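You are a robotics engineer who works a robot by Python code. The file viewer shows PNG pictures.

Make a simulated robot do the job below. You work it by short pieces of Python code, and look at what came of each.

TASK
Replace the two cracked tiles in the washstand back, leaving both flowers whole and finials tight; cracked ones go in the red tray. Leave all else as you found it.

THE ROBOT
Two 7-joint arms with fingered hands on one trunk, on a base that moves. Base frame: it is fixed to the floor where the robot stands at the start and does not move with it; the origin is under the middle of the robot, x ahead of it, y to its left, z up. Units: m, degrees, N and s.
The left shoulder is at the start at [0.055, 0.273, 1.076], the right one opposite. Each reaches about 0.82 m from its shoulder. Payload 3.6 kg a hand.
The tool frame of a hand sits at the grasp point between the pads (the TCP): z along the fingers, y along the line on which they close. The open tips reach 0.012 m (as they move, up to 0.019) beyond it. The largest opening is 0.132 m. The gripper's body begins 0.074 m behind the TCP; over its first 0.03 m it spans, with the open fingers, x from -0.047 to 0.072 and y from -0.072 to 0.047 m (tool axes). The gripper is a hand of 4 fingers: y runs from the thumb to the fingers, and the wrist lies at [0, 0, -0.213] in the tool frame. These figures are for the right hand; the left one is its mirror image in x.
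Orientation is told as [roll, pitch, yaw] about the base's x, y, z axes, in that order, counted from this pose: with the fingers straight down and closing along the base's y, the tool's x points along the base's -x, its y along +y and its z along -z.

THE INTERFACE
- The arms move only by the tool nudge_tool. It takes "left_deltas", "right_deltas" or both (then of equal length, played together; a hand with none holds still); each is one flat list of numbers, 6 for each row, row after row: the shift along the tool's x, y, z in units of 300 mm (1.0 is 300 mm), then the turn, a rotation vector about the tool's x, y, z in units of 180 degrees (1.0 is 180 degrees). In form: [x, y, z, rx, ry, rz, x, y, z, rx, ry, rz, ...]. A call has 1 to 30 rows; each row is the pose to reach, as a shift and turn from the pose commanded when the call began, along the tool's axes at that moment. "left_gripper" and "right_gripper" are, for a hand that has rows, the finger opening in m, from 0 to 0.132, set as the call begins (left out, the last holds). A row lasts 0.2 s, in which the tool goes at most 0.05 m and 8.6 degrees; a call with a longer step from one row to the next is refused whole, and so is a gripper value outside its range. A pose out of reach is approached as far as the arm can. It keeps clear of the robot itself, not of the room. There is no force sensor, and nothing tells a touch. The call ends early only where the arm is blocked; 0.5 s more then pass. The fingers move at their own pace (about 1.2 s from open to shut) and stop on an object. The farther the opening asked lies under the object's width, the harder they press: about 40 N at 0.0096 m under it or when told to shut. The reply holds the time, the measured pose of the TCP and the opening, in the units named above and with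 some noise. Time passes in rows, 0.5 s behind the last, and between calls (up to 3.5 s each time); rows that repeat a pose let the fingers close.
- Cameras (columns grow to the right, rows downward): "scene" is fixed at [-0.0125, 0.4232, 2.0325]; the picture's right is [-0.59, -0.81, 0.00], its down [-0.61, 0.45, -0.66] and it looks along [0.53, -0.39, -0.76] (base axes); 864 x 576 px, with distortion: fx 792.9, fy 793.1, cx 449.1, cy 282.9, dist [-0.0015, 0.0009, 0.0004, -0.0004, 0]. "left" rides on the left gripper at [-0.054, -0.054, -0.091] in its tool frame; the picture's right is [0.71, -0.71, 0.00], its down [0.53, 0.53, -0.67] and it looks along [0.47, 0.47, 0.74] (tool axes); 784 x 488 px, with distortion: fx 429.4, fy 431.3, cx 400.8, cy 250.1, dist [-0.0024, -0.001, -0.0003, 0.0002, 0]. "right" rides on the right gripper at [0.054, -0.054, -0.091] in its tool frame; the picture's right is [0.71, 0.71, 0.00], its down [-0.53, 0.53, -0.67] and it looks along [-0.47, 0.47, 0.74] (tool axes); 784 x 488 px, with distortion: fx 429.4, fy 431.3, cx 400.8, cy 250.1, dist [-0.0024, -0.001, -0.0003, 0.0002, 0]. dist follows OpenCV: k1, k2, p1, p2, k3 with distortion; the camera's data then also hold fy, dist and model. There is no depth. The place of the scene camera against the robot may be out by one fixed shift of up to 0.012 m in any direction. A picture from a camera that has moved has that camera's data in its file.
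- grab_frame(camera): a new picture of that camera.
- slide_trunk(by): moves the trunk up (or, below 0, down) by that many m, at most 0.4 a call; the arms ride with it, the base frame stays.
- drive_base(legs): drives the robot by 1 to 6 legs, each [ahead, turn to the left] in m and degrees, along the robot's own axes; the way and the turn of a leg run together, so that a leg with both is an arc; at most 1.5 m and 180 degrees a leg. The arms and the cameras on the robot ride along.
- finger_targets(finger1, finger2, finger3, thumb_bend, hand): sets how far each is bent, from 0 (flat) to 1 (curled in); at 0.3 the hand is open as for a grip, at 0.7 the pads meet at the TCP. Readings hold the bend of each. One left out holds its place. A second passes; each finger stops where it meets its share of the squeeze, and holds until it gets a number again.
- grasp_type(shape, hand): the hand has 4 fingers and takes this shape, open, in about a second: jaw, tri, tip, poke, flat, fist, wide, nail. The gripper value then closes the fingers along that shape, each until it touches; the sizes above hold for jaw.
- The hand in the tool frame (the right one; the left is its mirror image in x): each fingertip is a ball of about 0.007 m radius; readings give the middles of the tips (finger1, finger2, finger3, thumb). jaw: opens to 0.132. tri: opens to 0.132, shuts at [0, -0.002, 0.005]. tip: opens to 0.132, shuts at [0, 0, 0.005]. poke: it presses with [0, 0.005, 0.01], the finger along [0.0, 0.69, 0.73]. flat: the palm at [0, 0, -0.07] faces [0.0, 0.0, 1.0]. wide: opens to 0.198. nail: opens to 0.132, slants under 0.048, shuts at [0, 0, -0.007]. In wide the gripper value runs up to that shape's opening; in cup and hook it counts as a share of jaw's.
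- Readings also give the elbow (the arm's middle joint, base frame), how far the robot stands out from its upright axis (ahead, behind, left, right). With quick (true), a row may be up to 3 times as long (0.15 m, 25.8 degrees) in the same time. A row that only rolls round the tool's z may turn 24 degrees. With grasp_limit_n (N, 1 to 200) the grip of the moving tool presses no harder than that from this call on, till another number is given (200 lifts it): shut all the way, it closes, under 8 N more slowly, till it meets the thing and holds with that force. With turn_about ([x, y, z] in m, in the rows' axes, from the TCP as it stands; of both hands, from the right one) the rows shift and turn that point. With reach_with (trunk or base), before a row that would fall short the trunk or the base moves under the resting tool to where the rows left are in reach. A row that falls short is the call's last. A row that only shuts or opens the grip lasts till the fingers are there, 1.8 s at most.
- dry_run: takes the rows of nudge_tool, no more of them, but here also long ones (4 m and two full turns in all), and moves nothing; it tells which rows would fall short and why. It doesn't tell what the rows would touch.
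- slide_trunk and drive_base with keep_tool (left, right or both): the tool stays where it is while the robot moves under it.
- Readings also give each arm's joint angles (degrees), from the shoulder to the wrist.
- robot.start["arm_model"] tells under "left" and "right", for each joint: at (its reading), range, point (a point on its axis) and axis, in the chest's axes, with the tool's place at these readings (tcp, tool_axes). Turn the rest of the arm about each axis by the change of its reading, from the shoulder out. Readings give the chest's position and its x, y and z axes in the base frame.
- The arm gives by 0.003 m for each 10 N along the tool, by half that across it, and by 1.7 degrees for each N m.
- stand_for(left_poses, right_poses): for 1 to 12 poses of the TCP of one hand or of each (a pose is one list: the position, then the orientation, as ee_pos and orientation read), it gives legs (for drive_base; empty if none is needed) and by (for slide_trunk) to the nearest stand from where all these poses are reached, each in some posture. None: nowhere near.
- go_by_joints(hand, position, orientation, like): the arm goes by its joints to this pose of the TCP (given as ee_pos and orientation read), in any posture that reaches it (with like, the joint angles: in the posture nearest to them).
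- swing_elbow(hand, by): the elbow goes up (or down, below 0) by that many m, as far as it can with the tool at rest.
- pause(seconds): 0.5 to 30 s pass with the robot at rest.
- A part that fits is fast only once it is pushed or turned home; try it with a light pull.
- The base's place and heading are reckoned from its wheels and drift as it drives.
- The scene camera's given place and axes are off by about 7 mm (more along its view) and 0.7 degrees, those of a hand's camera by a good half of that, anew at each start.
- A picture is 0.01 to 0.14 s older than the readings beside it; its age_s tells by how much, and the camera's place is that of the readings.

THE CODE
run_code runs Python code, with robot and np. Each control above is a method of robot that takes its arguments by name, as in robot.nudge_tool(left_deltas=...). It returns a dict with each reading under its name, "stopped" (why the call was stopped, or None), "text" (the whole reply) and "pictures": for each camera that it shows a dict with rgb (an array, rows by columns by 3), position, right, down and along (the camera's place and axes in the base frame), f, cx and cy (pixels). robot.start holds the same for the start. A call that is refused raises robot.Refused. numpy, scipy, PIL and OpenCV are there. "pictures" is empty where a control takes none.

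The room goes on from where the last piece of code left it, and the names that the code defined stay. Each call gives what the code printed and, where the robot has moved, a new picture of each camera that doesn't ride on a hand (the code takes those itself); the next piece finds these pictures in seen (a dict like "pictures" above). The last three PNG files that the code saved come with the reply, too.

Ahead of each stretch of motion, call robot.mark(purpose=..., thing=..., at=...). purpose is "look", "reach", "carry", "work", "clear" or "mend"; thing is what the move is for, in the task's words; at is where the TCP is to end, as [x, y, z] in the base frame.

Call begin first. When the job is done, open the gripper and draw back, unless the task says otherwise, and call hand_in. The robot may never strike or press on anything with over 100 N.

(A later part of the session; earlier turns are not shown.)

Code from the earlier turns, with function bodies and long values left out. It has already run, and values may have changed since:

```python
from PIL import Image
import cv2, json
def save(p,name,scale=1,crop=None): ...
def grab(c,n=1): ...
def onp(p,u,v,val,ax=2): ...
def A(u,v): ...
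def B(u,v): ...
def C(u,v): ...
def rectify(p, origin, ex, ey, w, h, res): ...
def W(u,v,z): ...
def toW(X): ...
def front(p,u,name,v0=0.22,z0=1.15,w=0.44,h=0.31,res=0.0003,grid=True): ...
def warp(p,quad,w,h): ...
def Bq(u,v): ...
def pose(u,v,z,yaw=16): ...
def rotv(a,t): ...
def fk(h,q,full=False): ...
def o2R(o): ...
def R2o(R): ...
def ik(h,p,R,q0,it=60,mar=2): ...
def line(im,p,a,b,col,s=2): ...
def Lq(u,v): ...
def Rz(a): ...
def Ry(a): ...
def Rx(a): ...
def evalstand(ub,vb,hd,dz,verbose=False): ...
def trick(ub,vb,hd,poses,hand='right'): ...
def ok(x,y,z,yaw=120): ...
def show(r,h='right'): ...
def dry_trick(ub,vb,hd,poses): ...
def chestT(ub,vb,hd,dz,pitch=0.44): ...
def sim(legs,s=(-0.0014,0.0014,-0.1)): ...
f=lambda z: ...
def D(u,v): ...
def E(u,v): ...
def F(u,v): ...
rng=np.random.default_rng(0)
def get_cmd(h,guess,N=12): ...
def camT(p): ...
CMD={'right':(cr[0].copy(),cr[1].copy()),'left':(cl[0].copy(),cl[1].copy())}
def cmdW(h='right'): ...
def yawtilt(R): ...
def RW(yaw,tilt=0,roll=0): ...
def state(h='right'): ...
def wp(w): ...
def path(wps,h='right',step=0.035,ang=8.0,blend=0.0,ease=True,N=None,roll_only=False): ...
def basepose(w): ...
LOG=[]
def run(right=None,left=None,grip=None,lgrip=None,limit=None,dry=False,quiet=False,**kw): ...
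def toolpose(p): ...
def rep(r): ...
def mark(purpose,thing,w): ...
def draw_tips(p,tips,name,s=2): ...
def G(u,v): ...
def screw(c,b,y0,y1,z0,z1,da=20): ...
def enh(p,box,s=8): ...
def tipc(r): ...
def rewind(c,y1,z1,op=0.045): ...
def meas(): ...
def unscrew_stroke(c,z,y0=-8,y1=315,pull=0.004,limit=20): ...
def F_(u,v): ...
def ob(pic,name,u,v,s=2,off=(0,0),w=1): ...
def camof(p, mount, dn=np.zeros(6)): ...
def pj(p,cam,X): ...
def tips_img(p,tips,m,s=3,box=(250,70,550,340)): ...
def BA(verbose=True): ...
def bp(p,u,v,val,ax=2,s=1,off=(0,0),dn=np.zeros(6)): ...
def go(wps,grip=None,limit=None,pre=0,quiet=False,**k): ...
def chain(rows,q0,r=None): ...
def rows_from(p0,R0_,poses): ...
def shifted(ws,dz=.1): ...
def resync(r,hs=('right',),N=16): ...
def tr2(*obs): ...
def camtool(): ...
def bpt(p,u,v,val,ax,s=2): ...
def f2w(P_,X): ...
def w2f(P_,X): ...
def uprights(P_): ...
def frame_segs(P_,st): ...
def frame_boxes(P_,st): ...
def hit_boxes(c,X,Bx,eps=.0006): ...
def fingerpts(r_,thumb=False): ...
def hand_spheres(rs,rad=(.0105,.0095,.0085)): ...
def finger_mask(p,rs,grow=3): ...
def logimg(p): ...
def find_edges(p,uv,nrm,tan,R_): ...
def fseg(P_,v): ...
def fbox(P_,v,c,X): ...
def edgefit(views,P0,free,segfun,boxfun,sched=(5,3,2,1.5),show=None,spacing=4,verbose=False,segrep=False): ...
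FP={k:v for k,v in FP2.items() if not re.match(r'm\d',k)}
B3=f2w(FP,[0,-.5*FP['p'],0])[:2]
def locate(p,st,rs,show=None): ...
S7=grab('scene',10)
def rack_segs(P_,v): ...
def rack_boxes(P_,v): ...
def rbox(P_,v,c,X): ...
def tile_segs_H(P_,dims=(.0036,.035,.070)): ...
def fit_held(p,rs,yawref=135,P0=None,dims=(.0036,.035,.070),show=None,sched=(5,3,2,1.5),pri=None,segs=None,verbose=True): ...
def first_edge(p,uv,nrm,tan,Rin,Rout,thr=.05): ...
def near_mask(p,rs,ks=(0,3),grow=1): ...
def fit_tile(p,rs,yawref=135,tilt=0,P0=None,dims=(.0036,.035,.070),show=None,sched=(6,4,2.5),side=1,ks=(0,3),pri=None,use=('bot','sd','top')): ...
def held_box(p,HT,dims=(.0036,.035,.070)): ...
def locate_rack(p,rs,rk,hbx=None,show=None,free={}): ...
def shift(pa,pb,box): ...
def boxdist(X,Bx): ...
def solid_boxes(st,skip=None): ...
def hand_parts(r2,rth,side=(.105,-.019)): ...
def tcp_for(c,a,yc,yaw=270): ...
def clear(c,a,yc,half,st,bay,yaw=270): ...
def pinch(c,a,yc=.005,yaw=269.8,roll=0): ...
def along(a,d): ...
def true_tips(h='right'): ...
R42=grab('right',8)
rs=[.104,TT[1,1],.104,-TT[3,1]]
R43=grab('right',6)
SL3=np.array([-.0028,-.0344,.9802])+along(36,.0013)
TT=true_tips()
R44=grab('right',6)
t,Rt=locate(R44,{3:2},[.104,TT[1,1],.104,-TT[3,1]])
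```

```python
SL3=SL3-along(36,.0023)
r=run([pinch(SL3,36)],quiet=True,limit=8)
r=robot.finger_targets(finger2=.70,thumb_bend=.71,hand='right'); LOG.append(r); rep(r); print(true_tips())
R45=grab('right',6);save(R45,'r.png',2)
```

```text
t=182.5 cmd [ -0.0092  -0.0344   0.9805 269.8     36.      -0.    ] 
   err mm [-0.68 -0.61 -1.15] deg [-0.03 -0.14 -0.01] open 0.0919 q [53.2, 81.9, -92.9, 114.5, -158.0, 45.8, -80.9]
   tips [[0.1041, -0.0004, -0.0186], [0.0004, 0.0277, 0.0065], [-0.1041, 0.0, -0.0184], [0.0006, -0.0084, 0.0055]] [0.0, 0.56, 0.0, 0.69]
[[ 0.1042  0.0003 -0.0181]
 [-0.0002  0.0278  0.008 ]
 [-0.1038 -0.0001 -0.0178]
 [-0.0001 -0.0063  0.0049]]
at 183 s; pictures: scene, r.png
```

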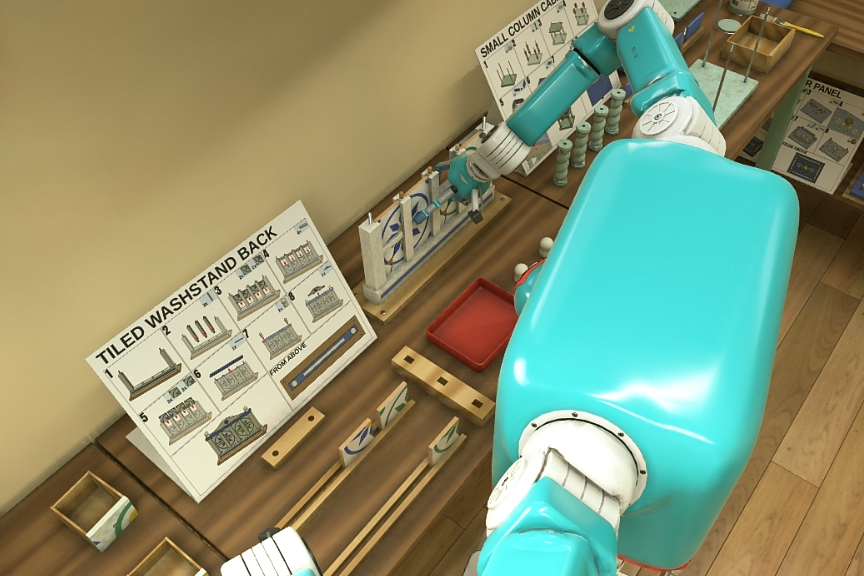

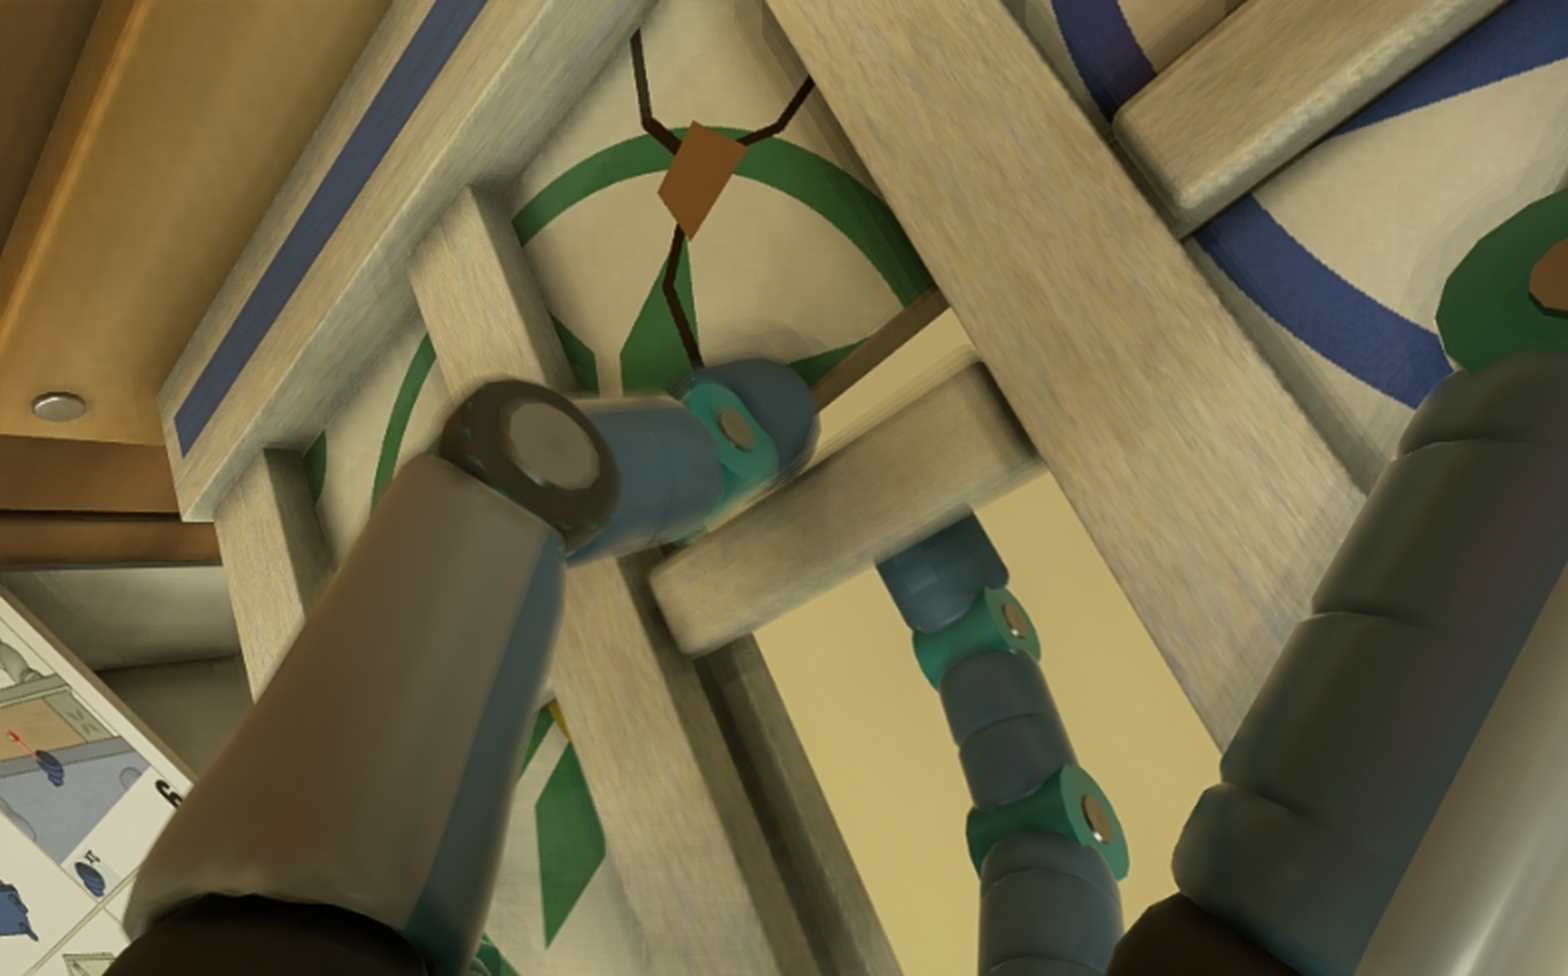

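```python
r=robot.pause(seconds=0.8); LOG.append(r); rep(r); TT=true_tips(); print(TT)
R46=grab('right',6);save(R46,'r.png',2)
S8=grab('scene',6); save(S8,'a.png',8,(410,130,520,240))
```

```text
t=183.5 cmd [ -0.0092  -0.0344   0.9805 269.8     36.      -0.    ] 
   err mm [-0.45 -0.57 -1.12] deg [-0.03 -0.13 -0.01] open 0.0913 q [53.2, 81.9, -92.9, 114.5, -158.0, 45.8, -80.9]
   tips [[0.1041, -0.0004, -0.0186], [0.0002, 0.0218, 0.0082], [-0.1041, 0.0, -0.0184], [0.0005, -0.0054, 0.0041]] [0.0, 0.59, 0.0, 0.69]
[[ 0.104  -0.0002 -0.0179]
 [-0.0001  0.022   0.0078]
 [-0.104   0.     -0.0181]
 [-0.0002 -0.0054  0.004 ]]
at 184 s; pictures: scene, r.png, a.png
```

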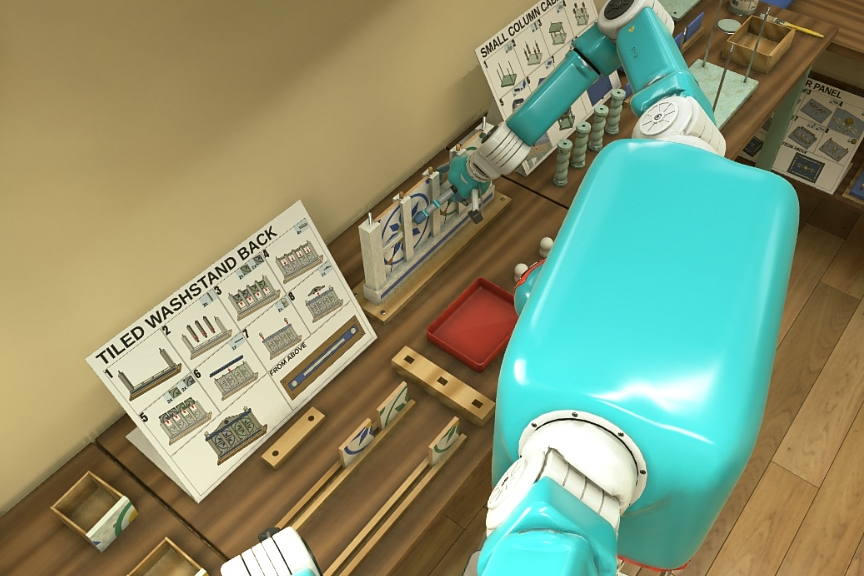

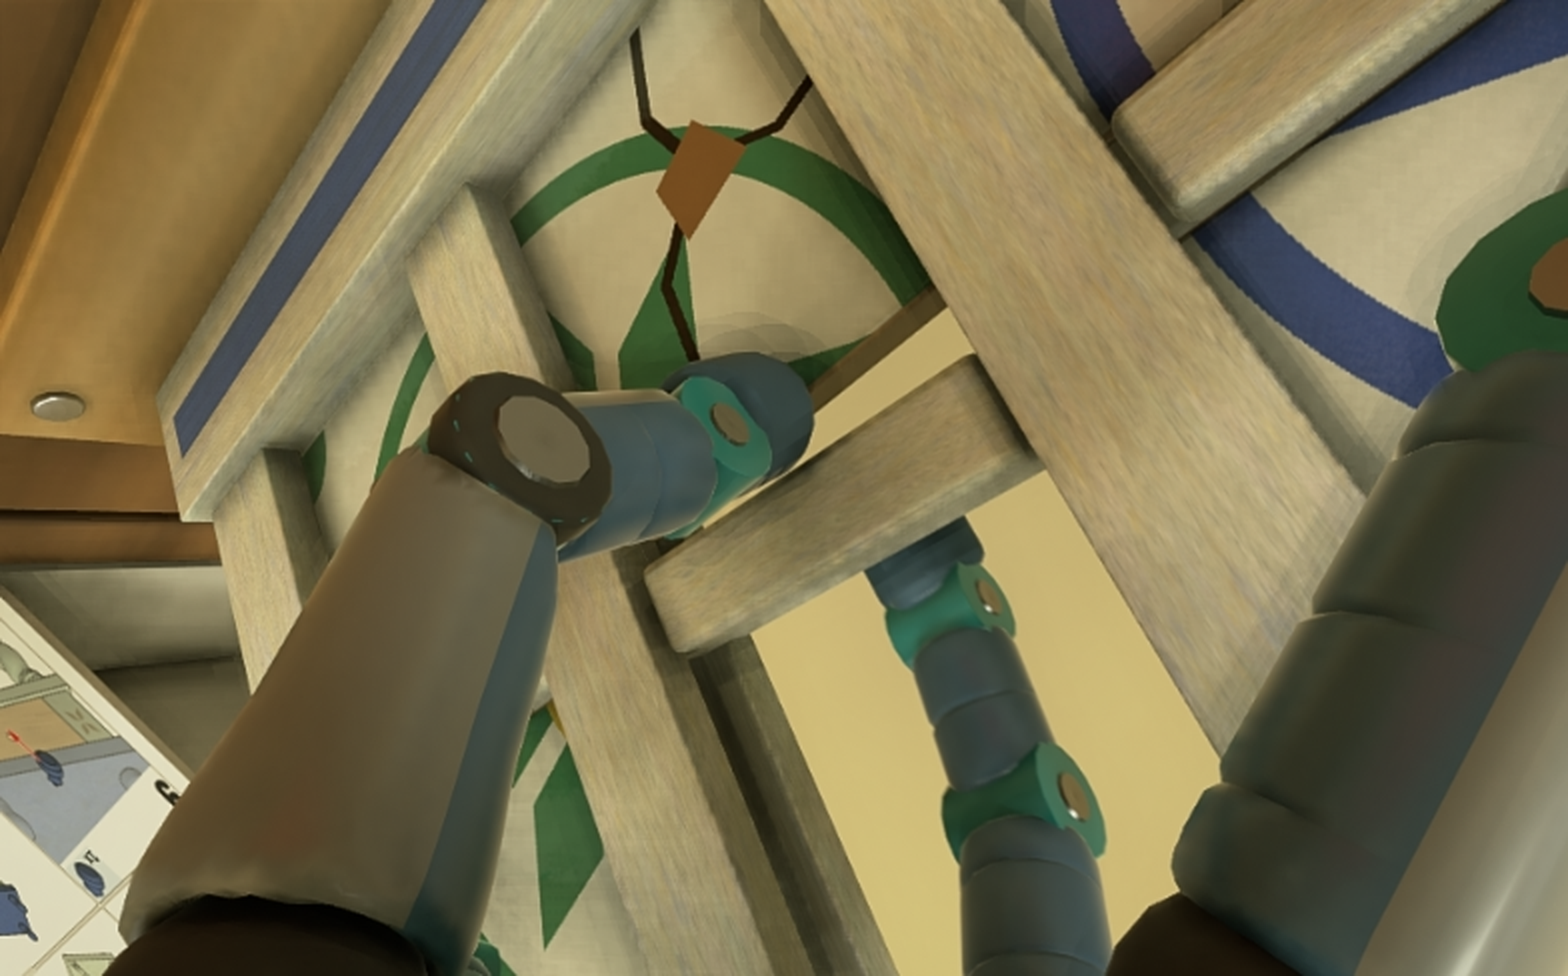

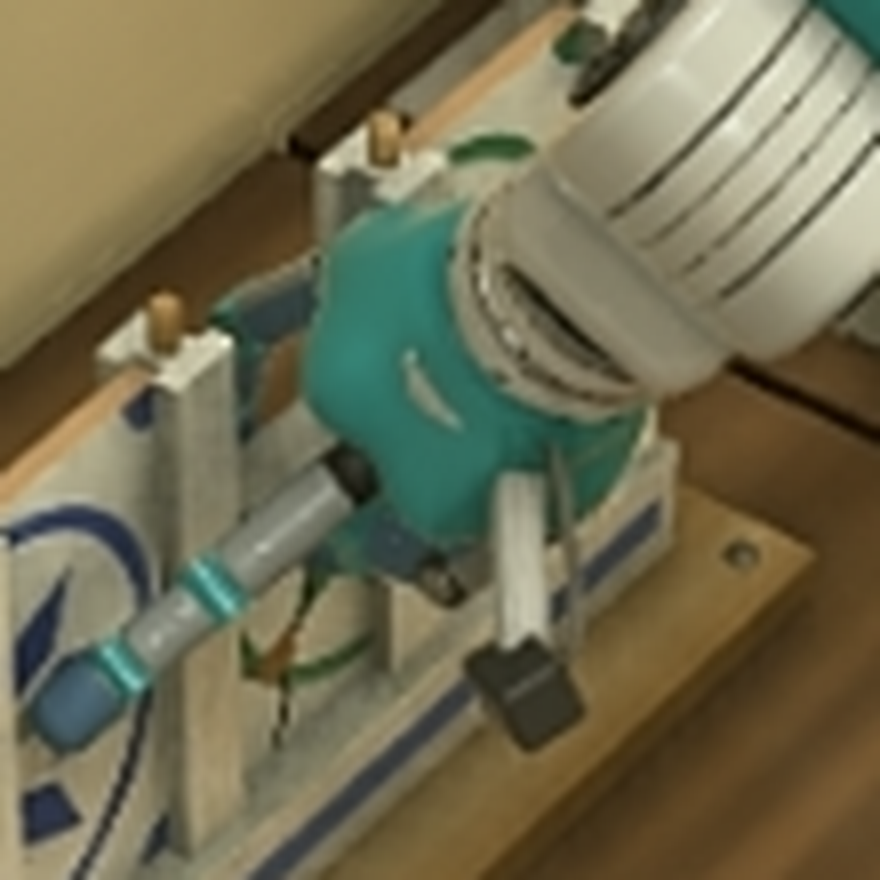

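```python
mark('mend','slip of bay 3',pinch(SL3,36)[:3])
r=robot.finger_targets(finger2=.60,thumb_bend=.635,hand='right'); LOG.append(r)
SL3=SL3+along(36,.0022)
r=run([pinch(SL3,36)],limit=10)
TT=true_tips();print(TT);R47=grab('right',6);t,Rt=locate(R47,{3:2},[.104,TT[1,1],.104,-TT[3,1]]);save(R47,'r.png',2)
print('tips in frame',w2f(FP,t+TT@Rt.T))
print('slip centre in tool',Rt.T@(np.array([*B3,.9791])-t))
```

```text
t=185.7 cmd [ -0.0105  -0.0344   0.9823 269.8     36.      -0.    ] 
   err mm [-0.15 -0.69 -1.28] deg [ 0.07 -0.22  0.08] open 0.0924 q [53.2, 82.1, -92.9, 114.8, -157.9, 46.0, -80.9]
   tips [[0.1035, 0.0003, -0.0178], [-0.0001, 0.0226, 0.0045], [-0.1041, -0.0003, -0.0173], [-0.0008, -0.0183, 0.0046]] [0.0, 0.6, 0.0, 0.63]
[[ 0.1038 -0.0002 -0.0171]
 [ 0.0001  0.0229  0.005 ]
 [-0.1042  0.0001 -0.0172]
 [ 0.0002 -0.018   0.0049]]
true tcp [-0.0107 -0.0348  0.9818] frame [-0.008  -0.041   0.9818] yaw -89.95 tilt 35.76 roll -0.05 true-cmd mm [-0.2  -0.39 -0.45]
tips in frame [[-0.0183  0.0628  0.9954]
 [ 0.0135 -0.0408  0.9911]
 [-0.0176 -0.1453  0.996 ]
 [-0.0197 -0.0409  0.9673]]
slip centre in tool [-0.0006  0.0049  0.0069]
at 186 s; pictures: scene, r.png
```

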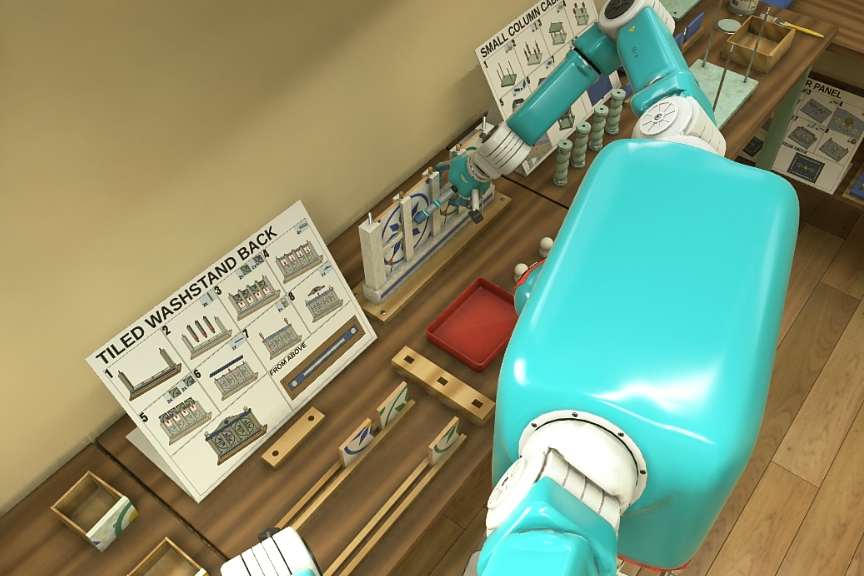

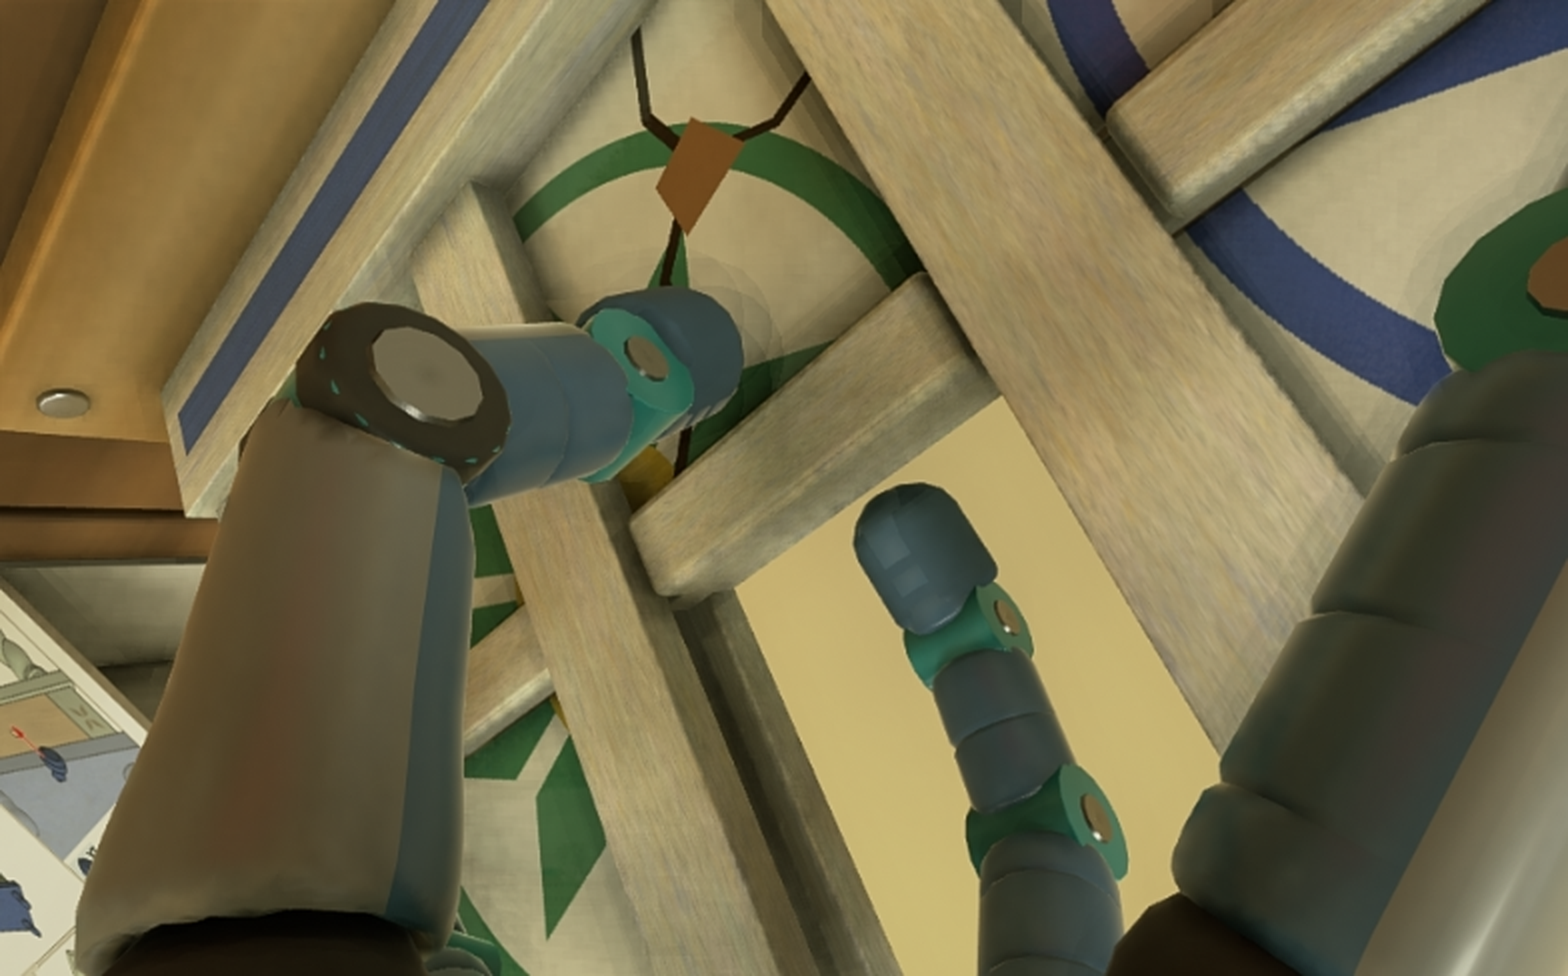

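```python
SL3=SL3-along(36,.0018)
r=run([pinch(SL3,36)],limit=10,quiet=True)
r=robot.finger_targets(finger2=.625,thumb_bend=.655,hand='right'); LOG.append(r); print(true_tips())
R48=grab('right',4);save(R48,'a.png',2,(250,120,560,380))
```

```text
[[ 0.1041 -0.     -0.0169]
 [ 0.      0.0202  0.0049]
 [-0.1039 -0.     -0.0169]
 [ 0.0002 -0.0151  0.005 ]]
at 187 s; pictures: scene, a.png
```

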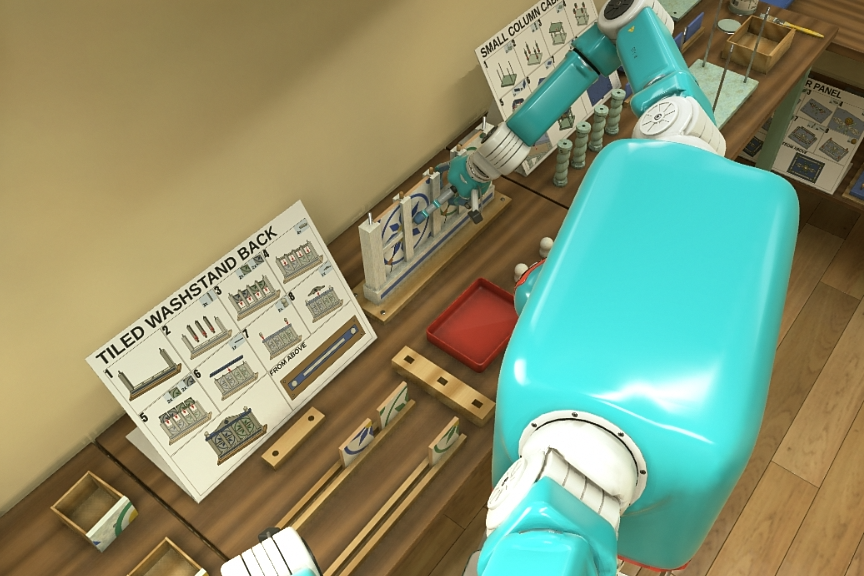

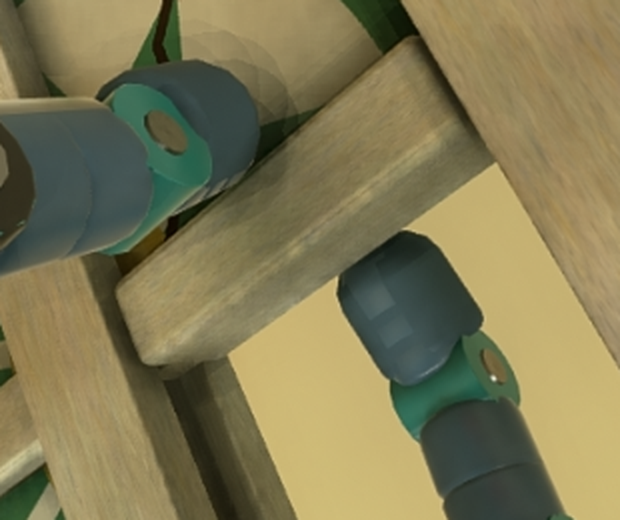

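```python
r=robot.finger_targets(finger2=.65,thumb_bend=.68,hand='right'); LOG.append(r); print(true_tips())
R49=grab('right',4)
SP=np.array([-.263,.261])
mark('carry','slip of bay 3',(*SP,.893))
r=run(path([pinch(SL3+[0,0,.03],36)],step=0.008)); print(true_tips())
R50=grab('right',6)
Image.fromarray(np.hstack([cv2.resize(p['rgb'][120:380,250:560],None,fx=2.5,fy=2.5,interpolation=cv2.INTER_CUBIC) for p in (R49,R50)])).save('a.png')
```

```text
[[ 0.1039 -0.0001 -0.017 ]
 [ 0.      0.021   0.0069]
 [-0.1041 -0.     -0.0171]
 [ 0.     -0.0101  0.0061]]
t=189.6 cmd [ -0.0094  -0.0344   1.0108 269.8     36.      -0.    ] 
   err mm [ 0.33  0.24 -1.13] deg [ 0.06 -0.19  0.02] open 0.0916 q [56.2, 85.4, -92.3, 118.2, -153.3, 47.0, -84.1]
   tips [[0.1035, 0.0003, -0.0178], [0.0004, 0.0201, 0.0075], [-0.1041, -0.0003, -0.0173], [0.0001, -0.0104, 0.0061]] [0.0, 0.61, 0.0, 0.69]
[[ 0.1039 -0.0002 -0.0172]
 [ 0.0001  0.0199  0.0071]
 [-0.1041 -0.0002 -0.0171]
 [ 0.0001 -0.01    0.0059]]
at 190 s; pictures: scene, a.png
```

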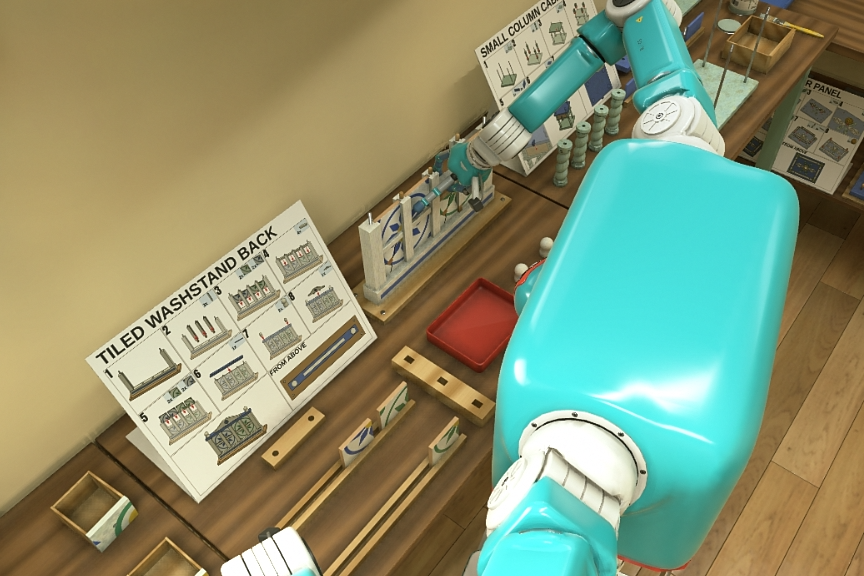

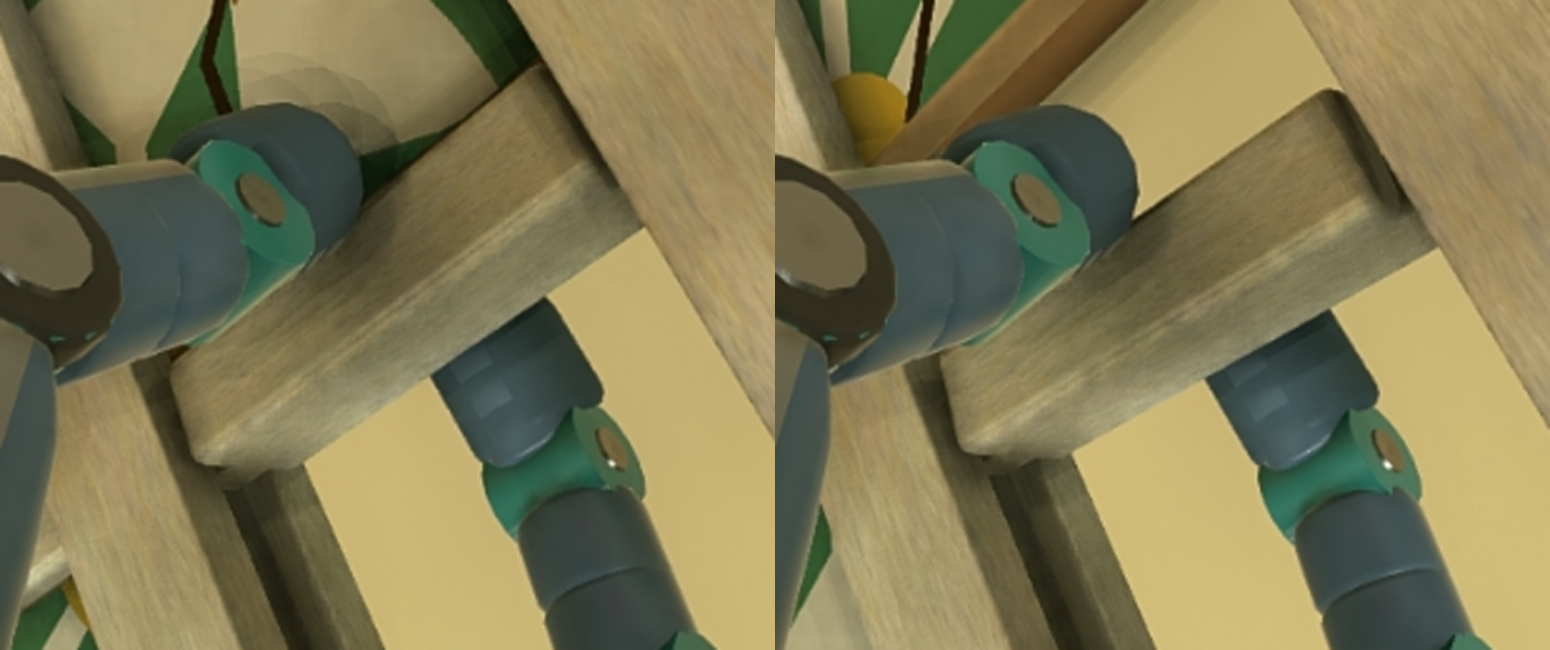

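```python
r=run(path([pinch(SL3+[0,0,.068],36)],step=0.008),quiet=True)
R51=grab('right',4); save(R51,'a.png',1.5)
r=run(path([pinch(SL3+[0,0,.100],36)],step=0.008)); TT=true_tips(); print(TT)
R52=grab('right',6); save(R52,'r.png',2)
```

```text
t=192.8 cmd [ -0.0094  -0.0344   1.0808 269.8     36.      -0.    ] 
   err mm [-0.31  0.89 -1.45] deg [ 0.06 -0.18  0.06] open 0.0915 q [65.5, 92.9, -92.2, 124.9, -141.3, 49.6, -91.8]
   tips [[0.1035, 0.0003, -0.0178], [-0.0002, 0.0109, 0.0026], [-0.1041, -0.0003, -0.0173], [-0.0004, -0.0102, 0.0056]] [0.0, 0.69, 0.0, 0.68]
[[ 0.1041 -0.0001 -0.017 ]
 [ 0.0001  0.0107  0.0029]
 [-0.1039 -0.0001 -0.017 ]
 [-0.0001 -0.0102  0.005 ]]
at 193 s; pictures: scene, a.png, r.png
```

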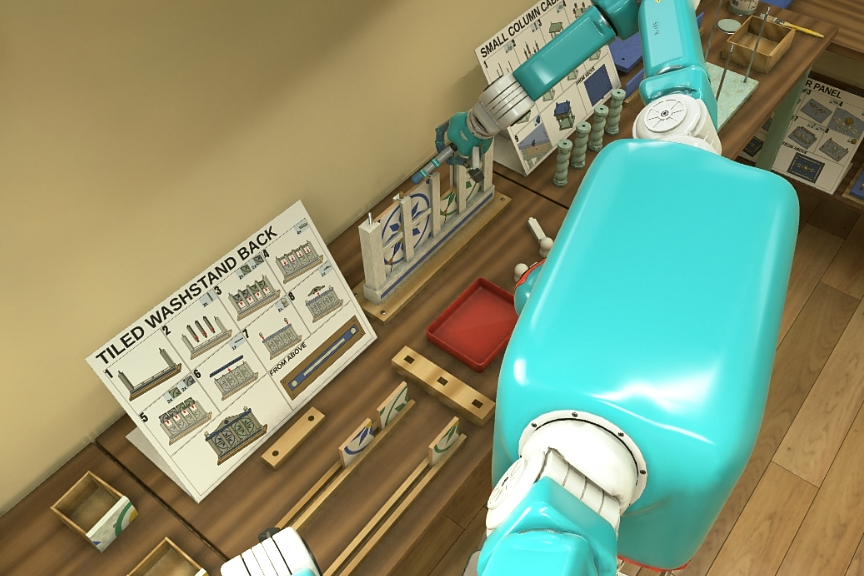

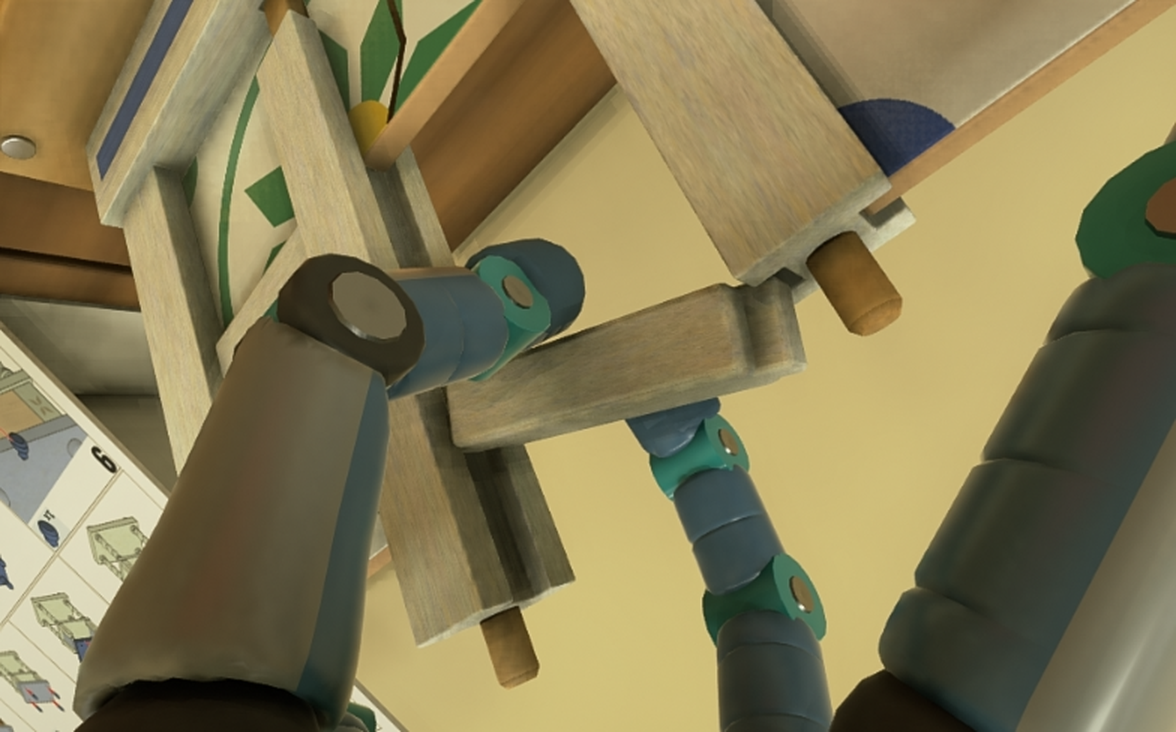

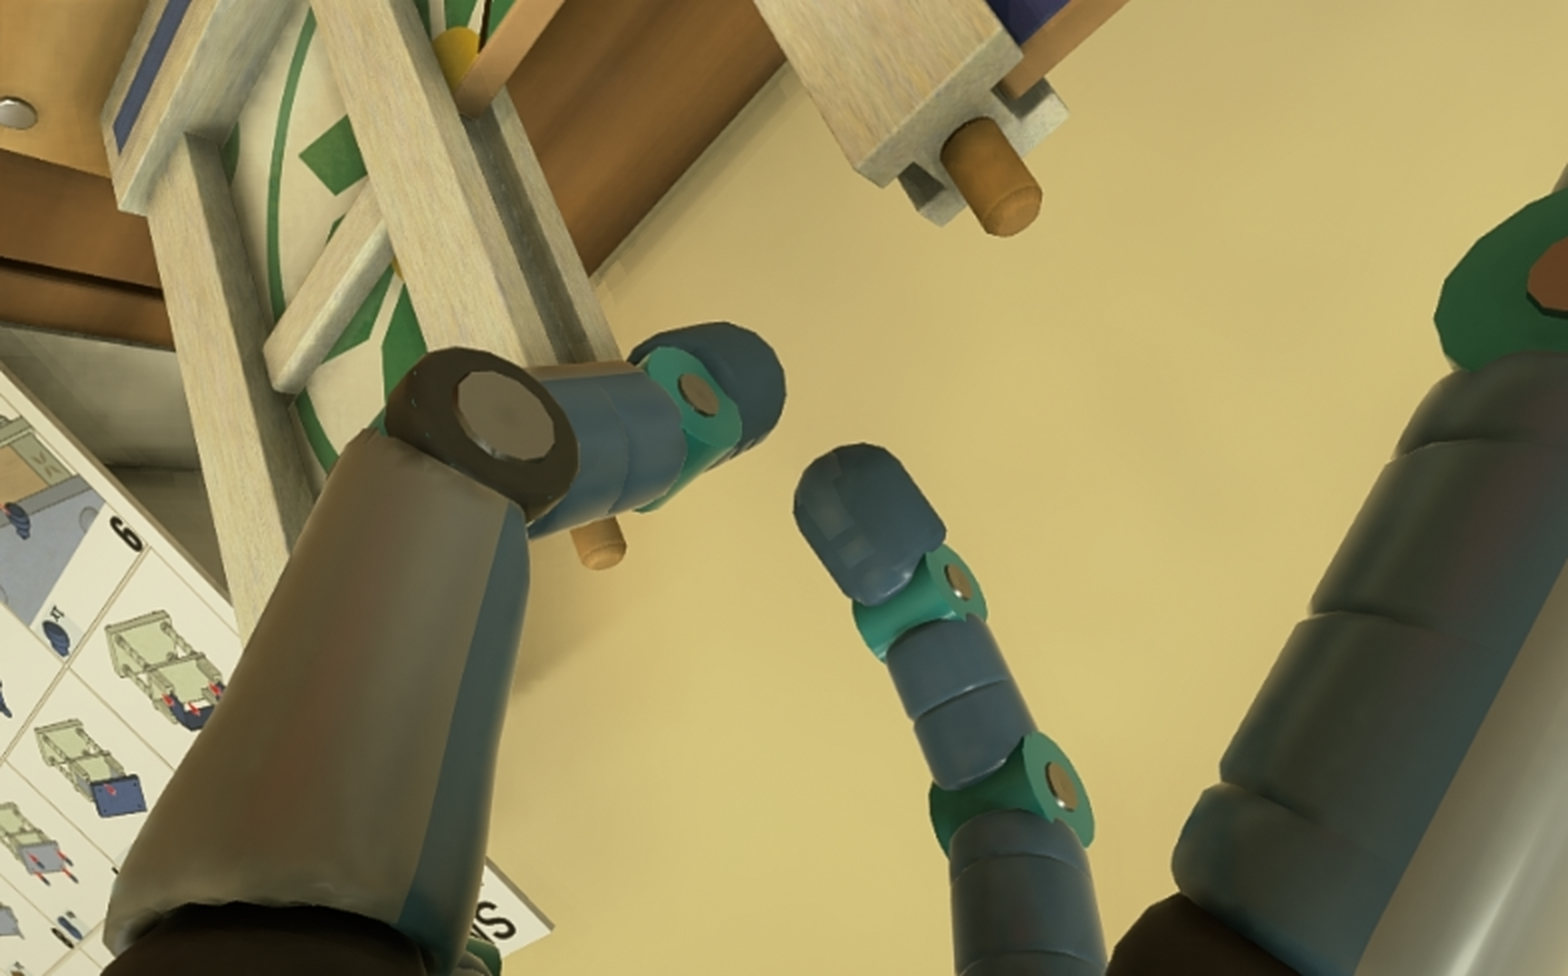

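```python
S9=grab('scene',16); save(S9,'a.png',10,(490,190,590,300)); save(S7,'b.png',10,(490,190,590,300)); save(S9,'c.png',3,(330,100,640,380))
```

```text
at 193 s; pictures: a.png, b.png, c.png
```

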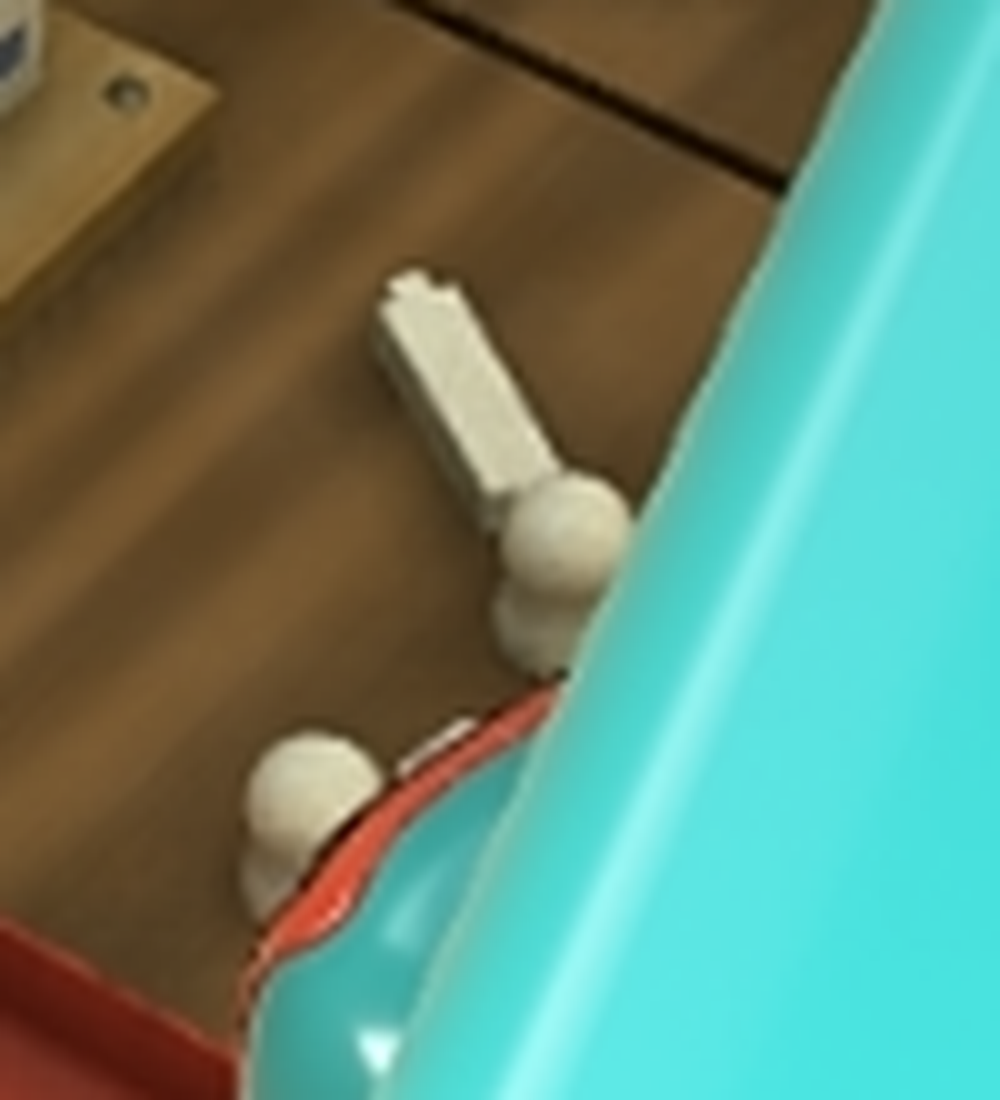

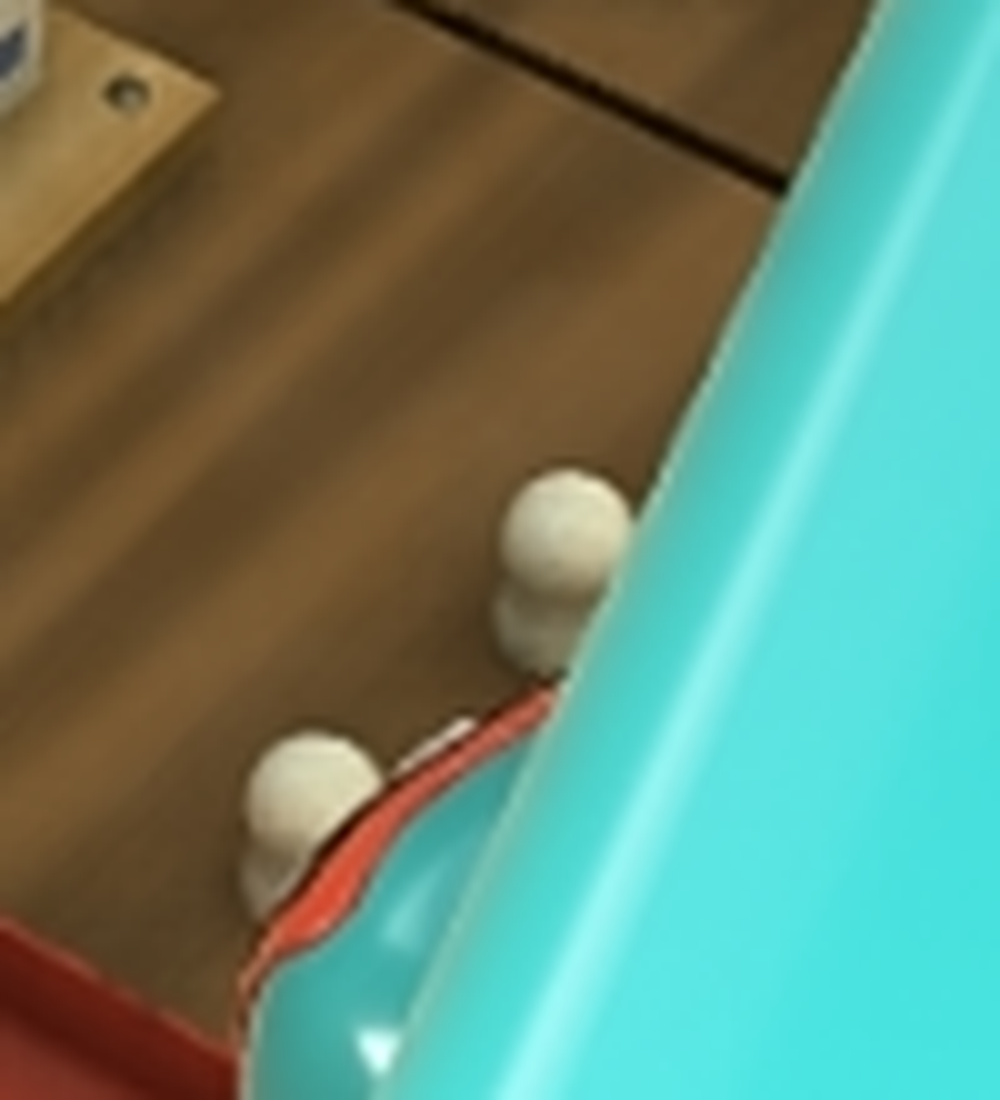

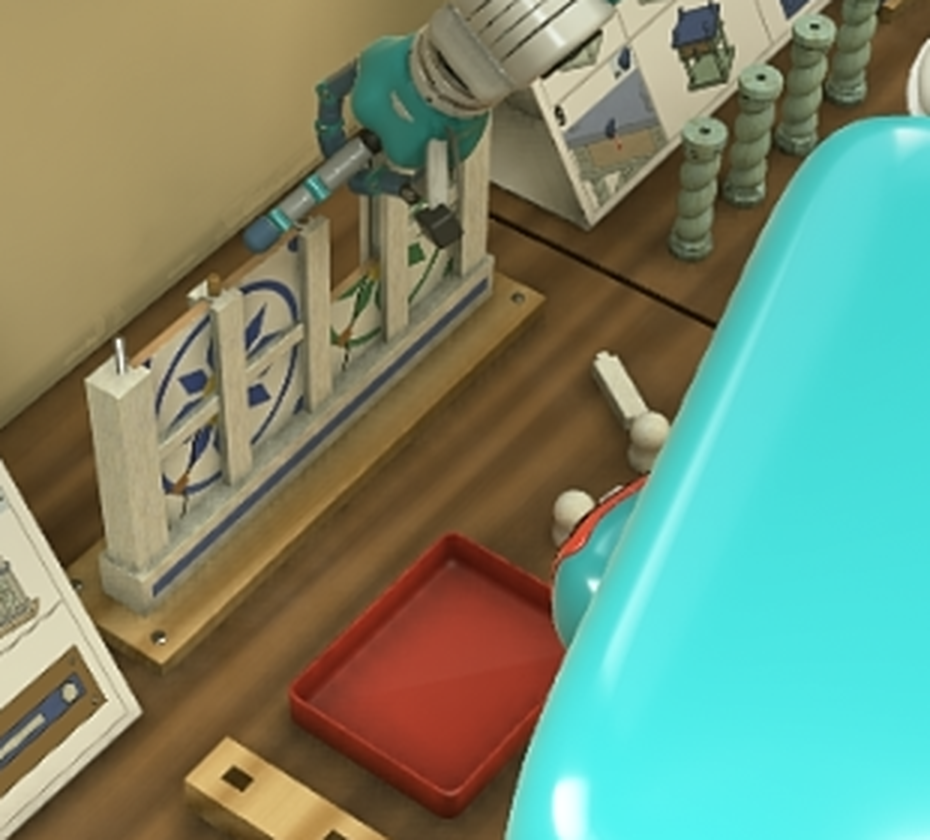

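```python
print('slip',[bp(S9,u,v,.8635,2,10,(490,190)) for u,v in [(380,308),(455,287),(558,468),(485,495),(405,277)]])
TH=np.array([0,-.0047,.0035])
def anvil(c,a,yaw=269.8,roll=0): return wp((*(np.array(c)-RW(yaw,a,roll)@TH),yaw,a,roll))
def clear_pose(w,r2,rth,st,bay):
    Rh=RW(w[3],w[4],w[5]);t=w2f(FP,w[:3]);Bx=solid_boxes(st,bay)
    return {k:round(1e3*float((boxdist(t+P_[:,:3]@Rh.T,Bx)-P_[:,3]).min()),1) for k,P_ in hand_parts(r2,rth,(.104,-.017)).items()}
C3=np.array([B3[0]-.0103,B3[1]+.0006,.9525])
for dz,a in [(0,38),(.01,38),(.02,38),(.035,30),(.05,22),(.065,18),(.075,14)]: print(dz,a,clear_pose(anvil(C3+[0,0,dz],a),.019,.007,{},3))
mark('reach','cracked green tile',anvil(C3,38)[:3])
r=robot.finger_targets(finger2=.55,thumb_bend=.715,hand='right'); LOG.append(r)
r=go([anvil(C3+along(38,.03)+[0,0,.03],38),anvil(C3+along(38,.012),38)],blend=.015,step=0.018,limit=30)
TT=true_tips();print(TT);R53=grab('right',6);t,Rt=locate(R53,{3:1},[.104,TT[1,1],.104,.007]);save(R53,'r.png',2)
print('tips in frame',w2f(FP,t+TT@Rt.T))
```

```text
slip [array([-0.1149, -0.1705,  0.8635]), array([-0.1238, -0.1851,  0.8635]), array([-0.1697, -0.1537,  0.8635]), array([-0.1621, -0.1383,  0.8635]), array([-0.1139, -0.1813,  0.8635])]
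0 38 {'back': 21.2, 'thumb': 22.5, 'side': 3.1, 'sidetip': 3.1, 'palm_cyl': 12.6, 'palm_box': 5.3, 'cam': 79.5}
0.01 38 {'back': 21.2, 'thumb': 22.5, 'side': 3.0, 'sidetip': 3.0, 'palm_cyl': 12.6, 'palm_box': 5.3, 'cam': 79.5}
0.02 38 {'back': 21.2, 'thumb': 22.5, 'side': 4.6, 'sidetip': 4.6, 'palm_cyl': 12.6, 'palm_box': 6.6, 'cam': 79.5}
0.035 30 {'back': 21.2, 'thumb': 22.5, 'side': 3.1, 'sidetip': 3.1, 'palm_cyl': 12.9, 'palm_box': 6.5, 'cam': 72.4}
0.05 22 {'back': 22.0, 'thumb': 22.5, 'side': 2.2, 'sidetip': 2.2, 'palm_cyl': 14.6, 'palm_box': 14.6, 'cam': 65.0}
0.065 18 {'back': 22.6, 'thumb': 22.5, 'side': 1.2, 'sidetip': 1.2, 'palm_cyl': 26.8, 'palm_box': 26.8, 'cam': 66.7}
0.075 14 {'back': 22.6, 'thumb': 22.5, 'side': -0.3, 'sidetip': -0.3, 'palm_cyl': 35.1, 'palm_box': 35.1, 'cam': 69.7}
t=196.2 cmd [ -0.0189  -0.0347   0.9676 269.8     38.       0.    ] 
   err mm [ 0.13  0.61 -2.78] deg [ 0.04 -0.21  0.16] open 0.0909 q [38.9, 79.8, -79.3, 114.6, -163.7, 48.6, -82.7]
   tips [[0.1035, 0.0003, -0.0178], [-0.0008, 0.0311, 0.0049], [-0.1041, -0.0003, -0.0173], [-0.0005, -0.0063, 0.0047]] [0.0, 0.55, 0.0, 0.7]
[[ 0.104  -0.     -0.0171]
 [ 0.      0.0309  0.0051]
 [-0.104  -0.0001 -0.0169]
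 [ 0.0001 -0.0063  0.0039]]
true tcp [-0.0191 -0.0341  0.9653] frame [-0.0164 -0.0404  0.9653] yaw -90.10 tilt 37.41 roll 0.35 true-cmd mm [-0.25  0.6  -2.32]
tips in frame [[-0.0271  0.0635  0.9795]
 [ 0.0113 -0.0404  0.98  ]
 [-0.0265 -0.1445  0.9779]
 [-0.019  -0.0402  0.9583]]
at 196 s; pictures: scene, r.png
```

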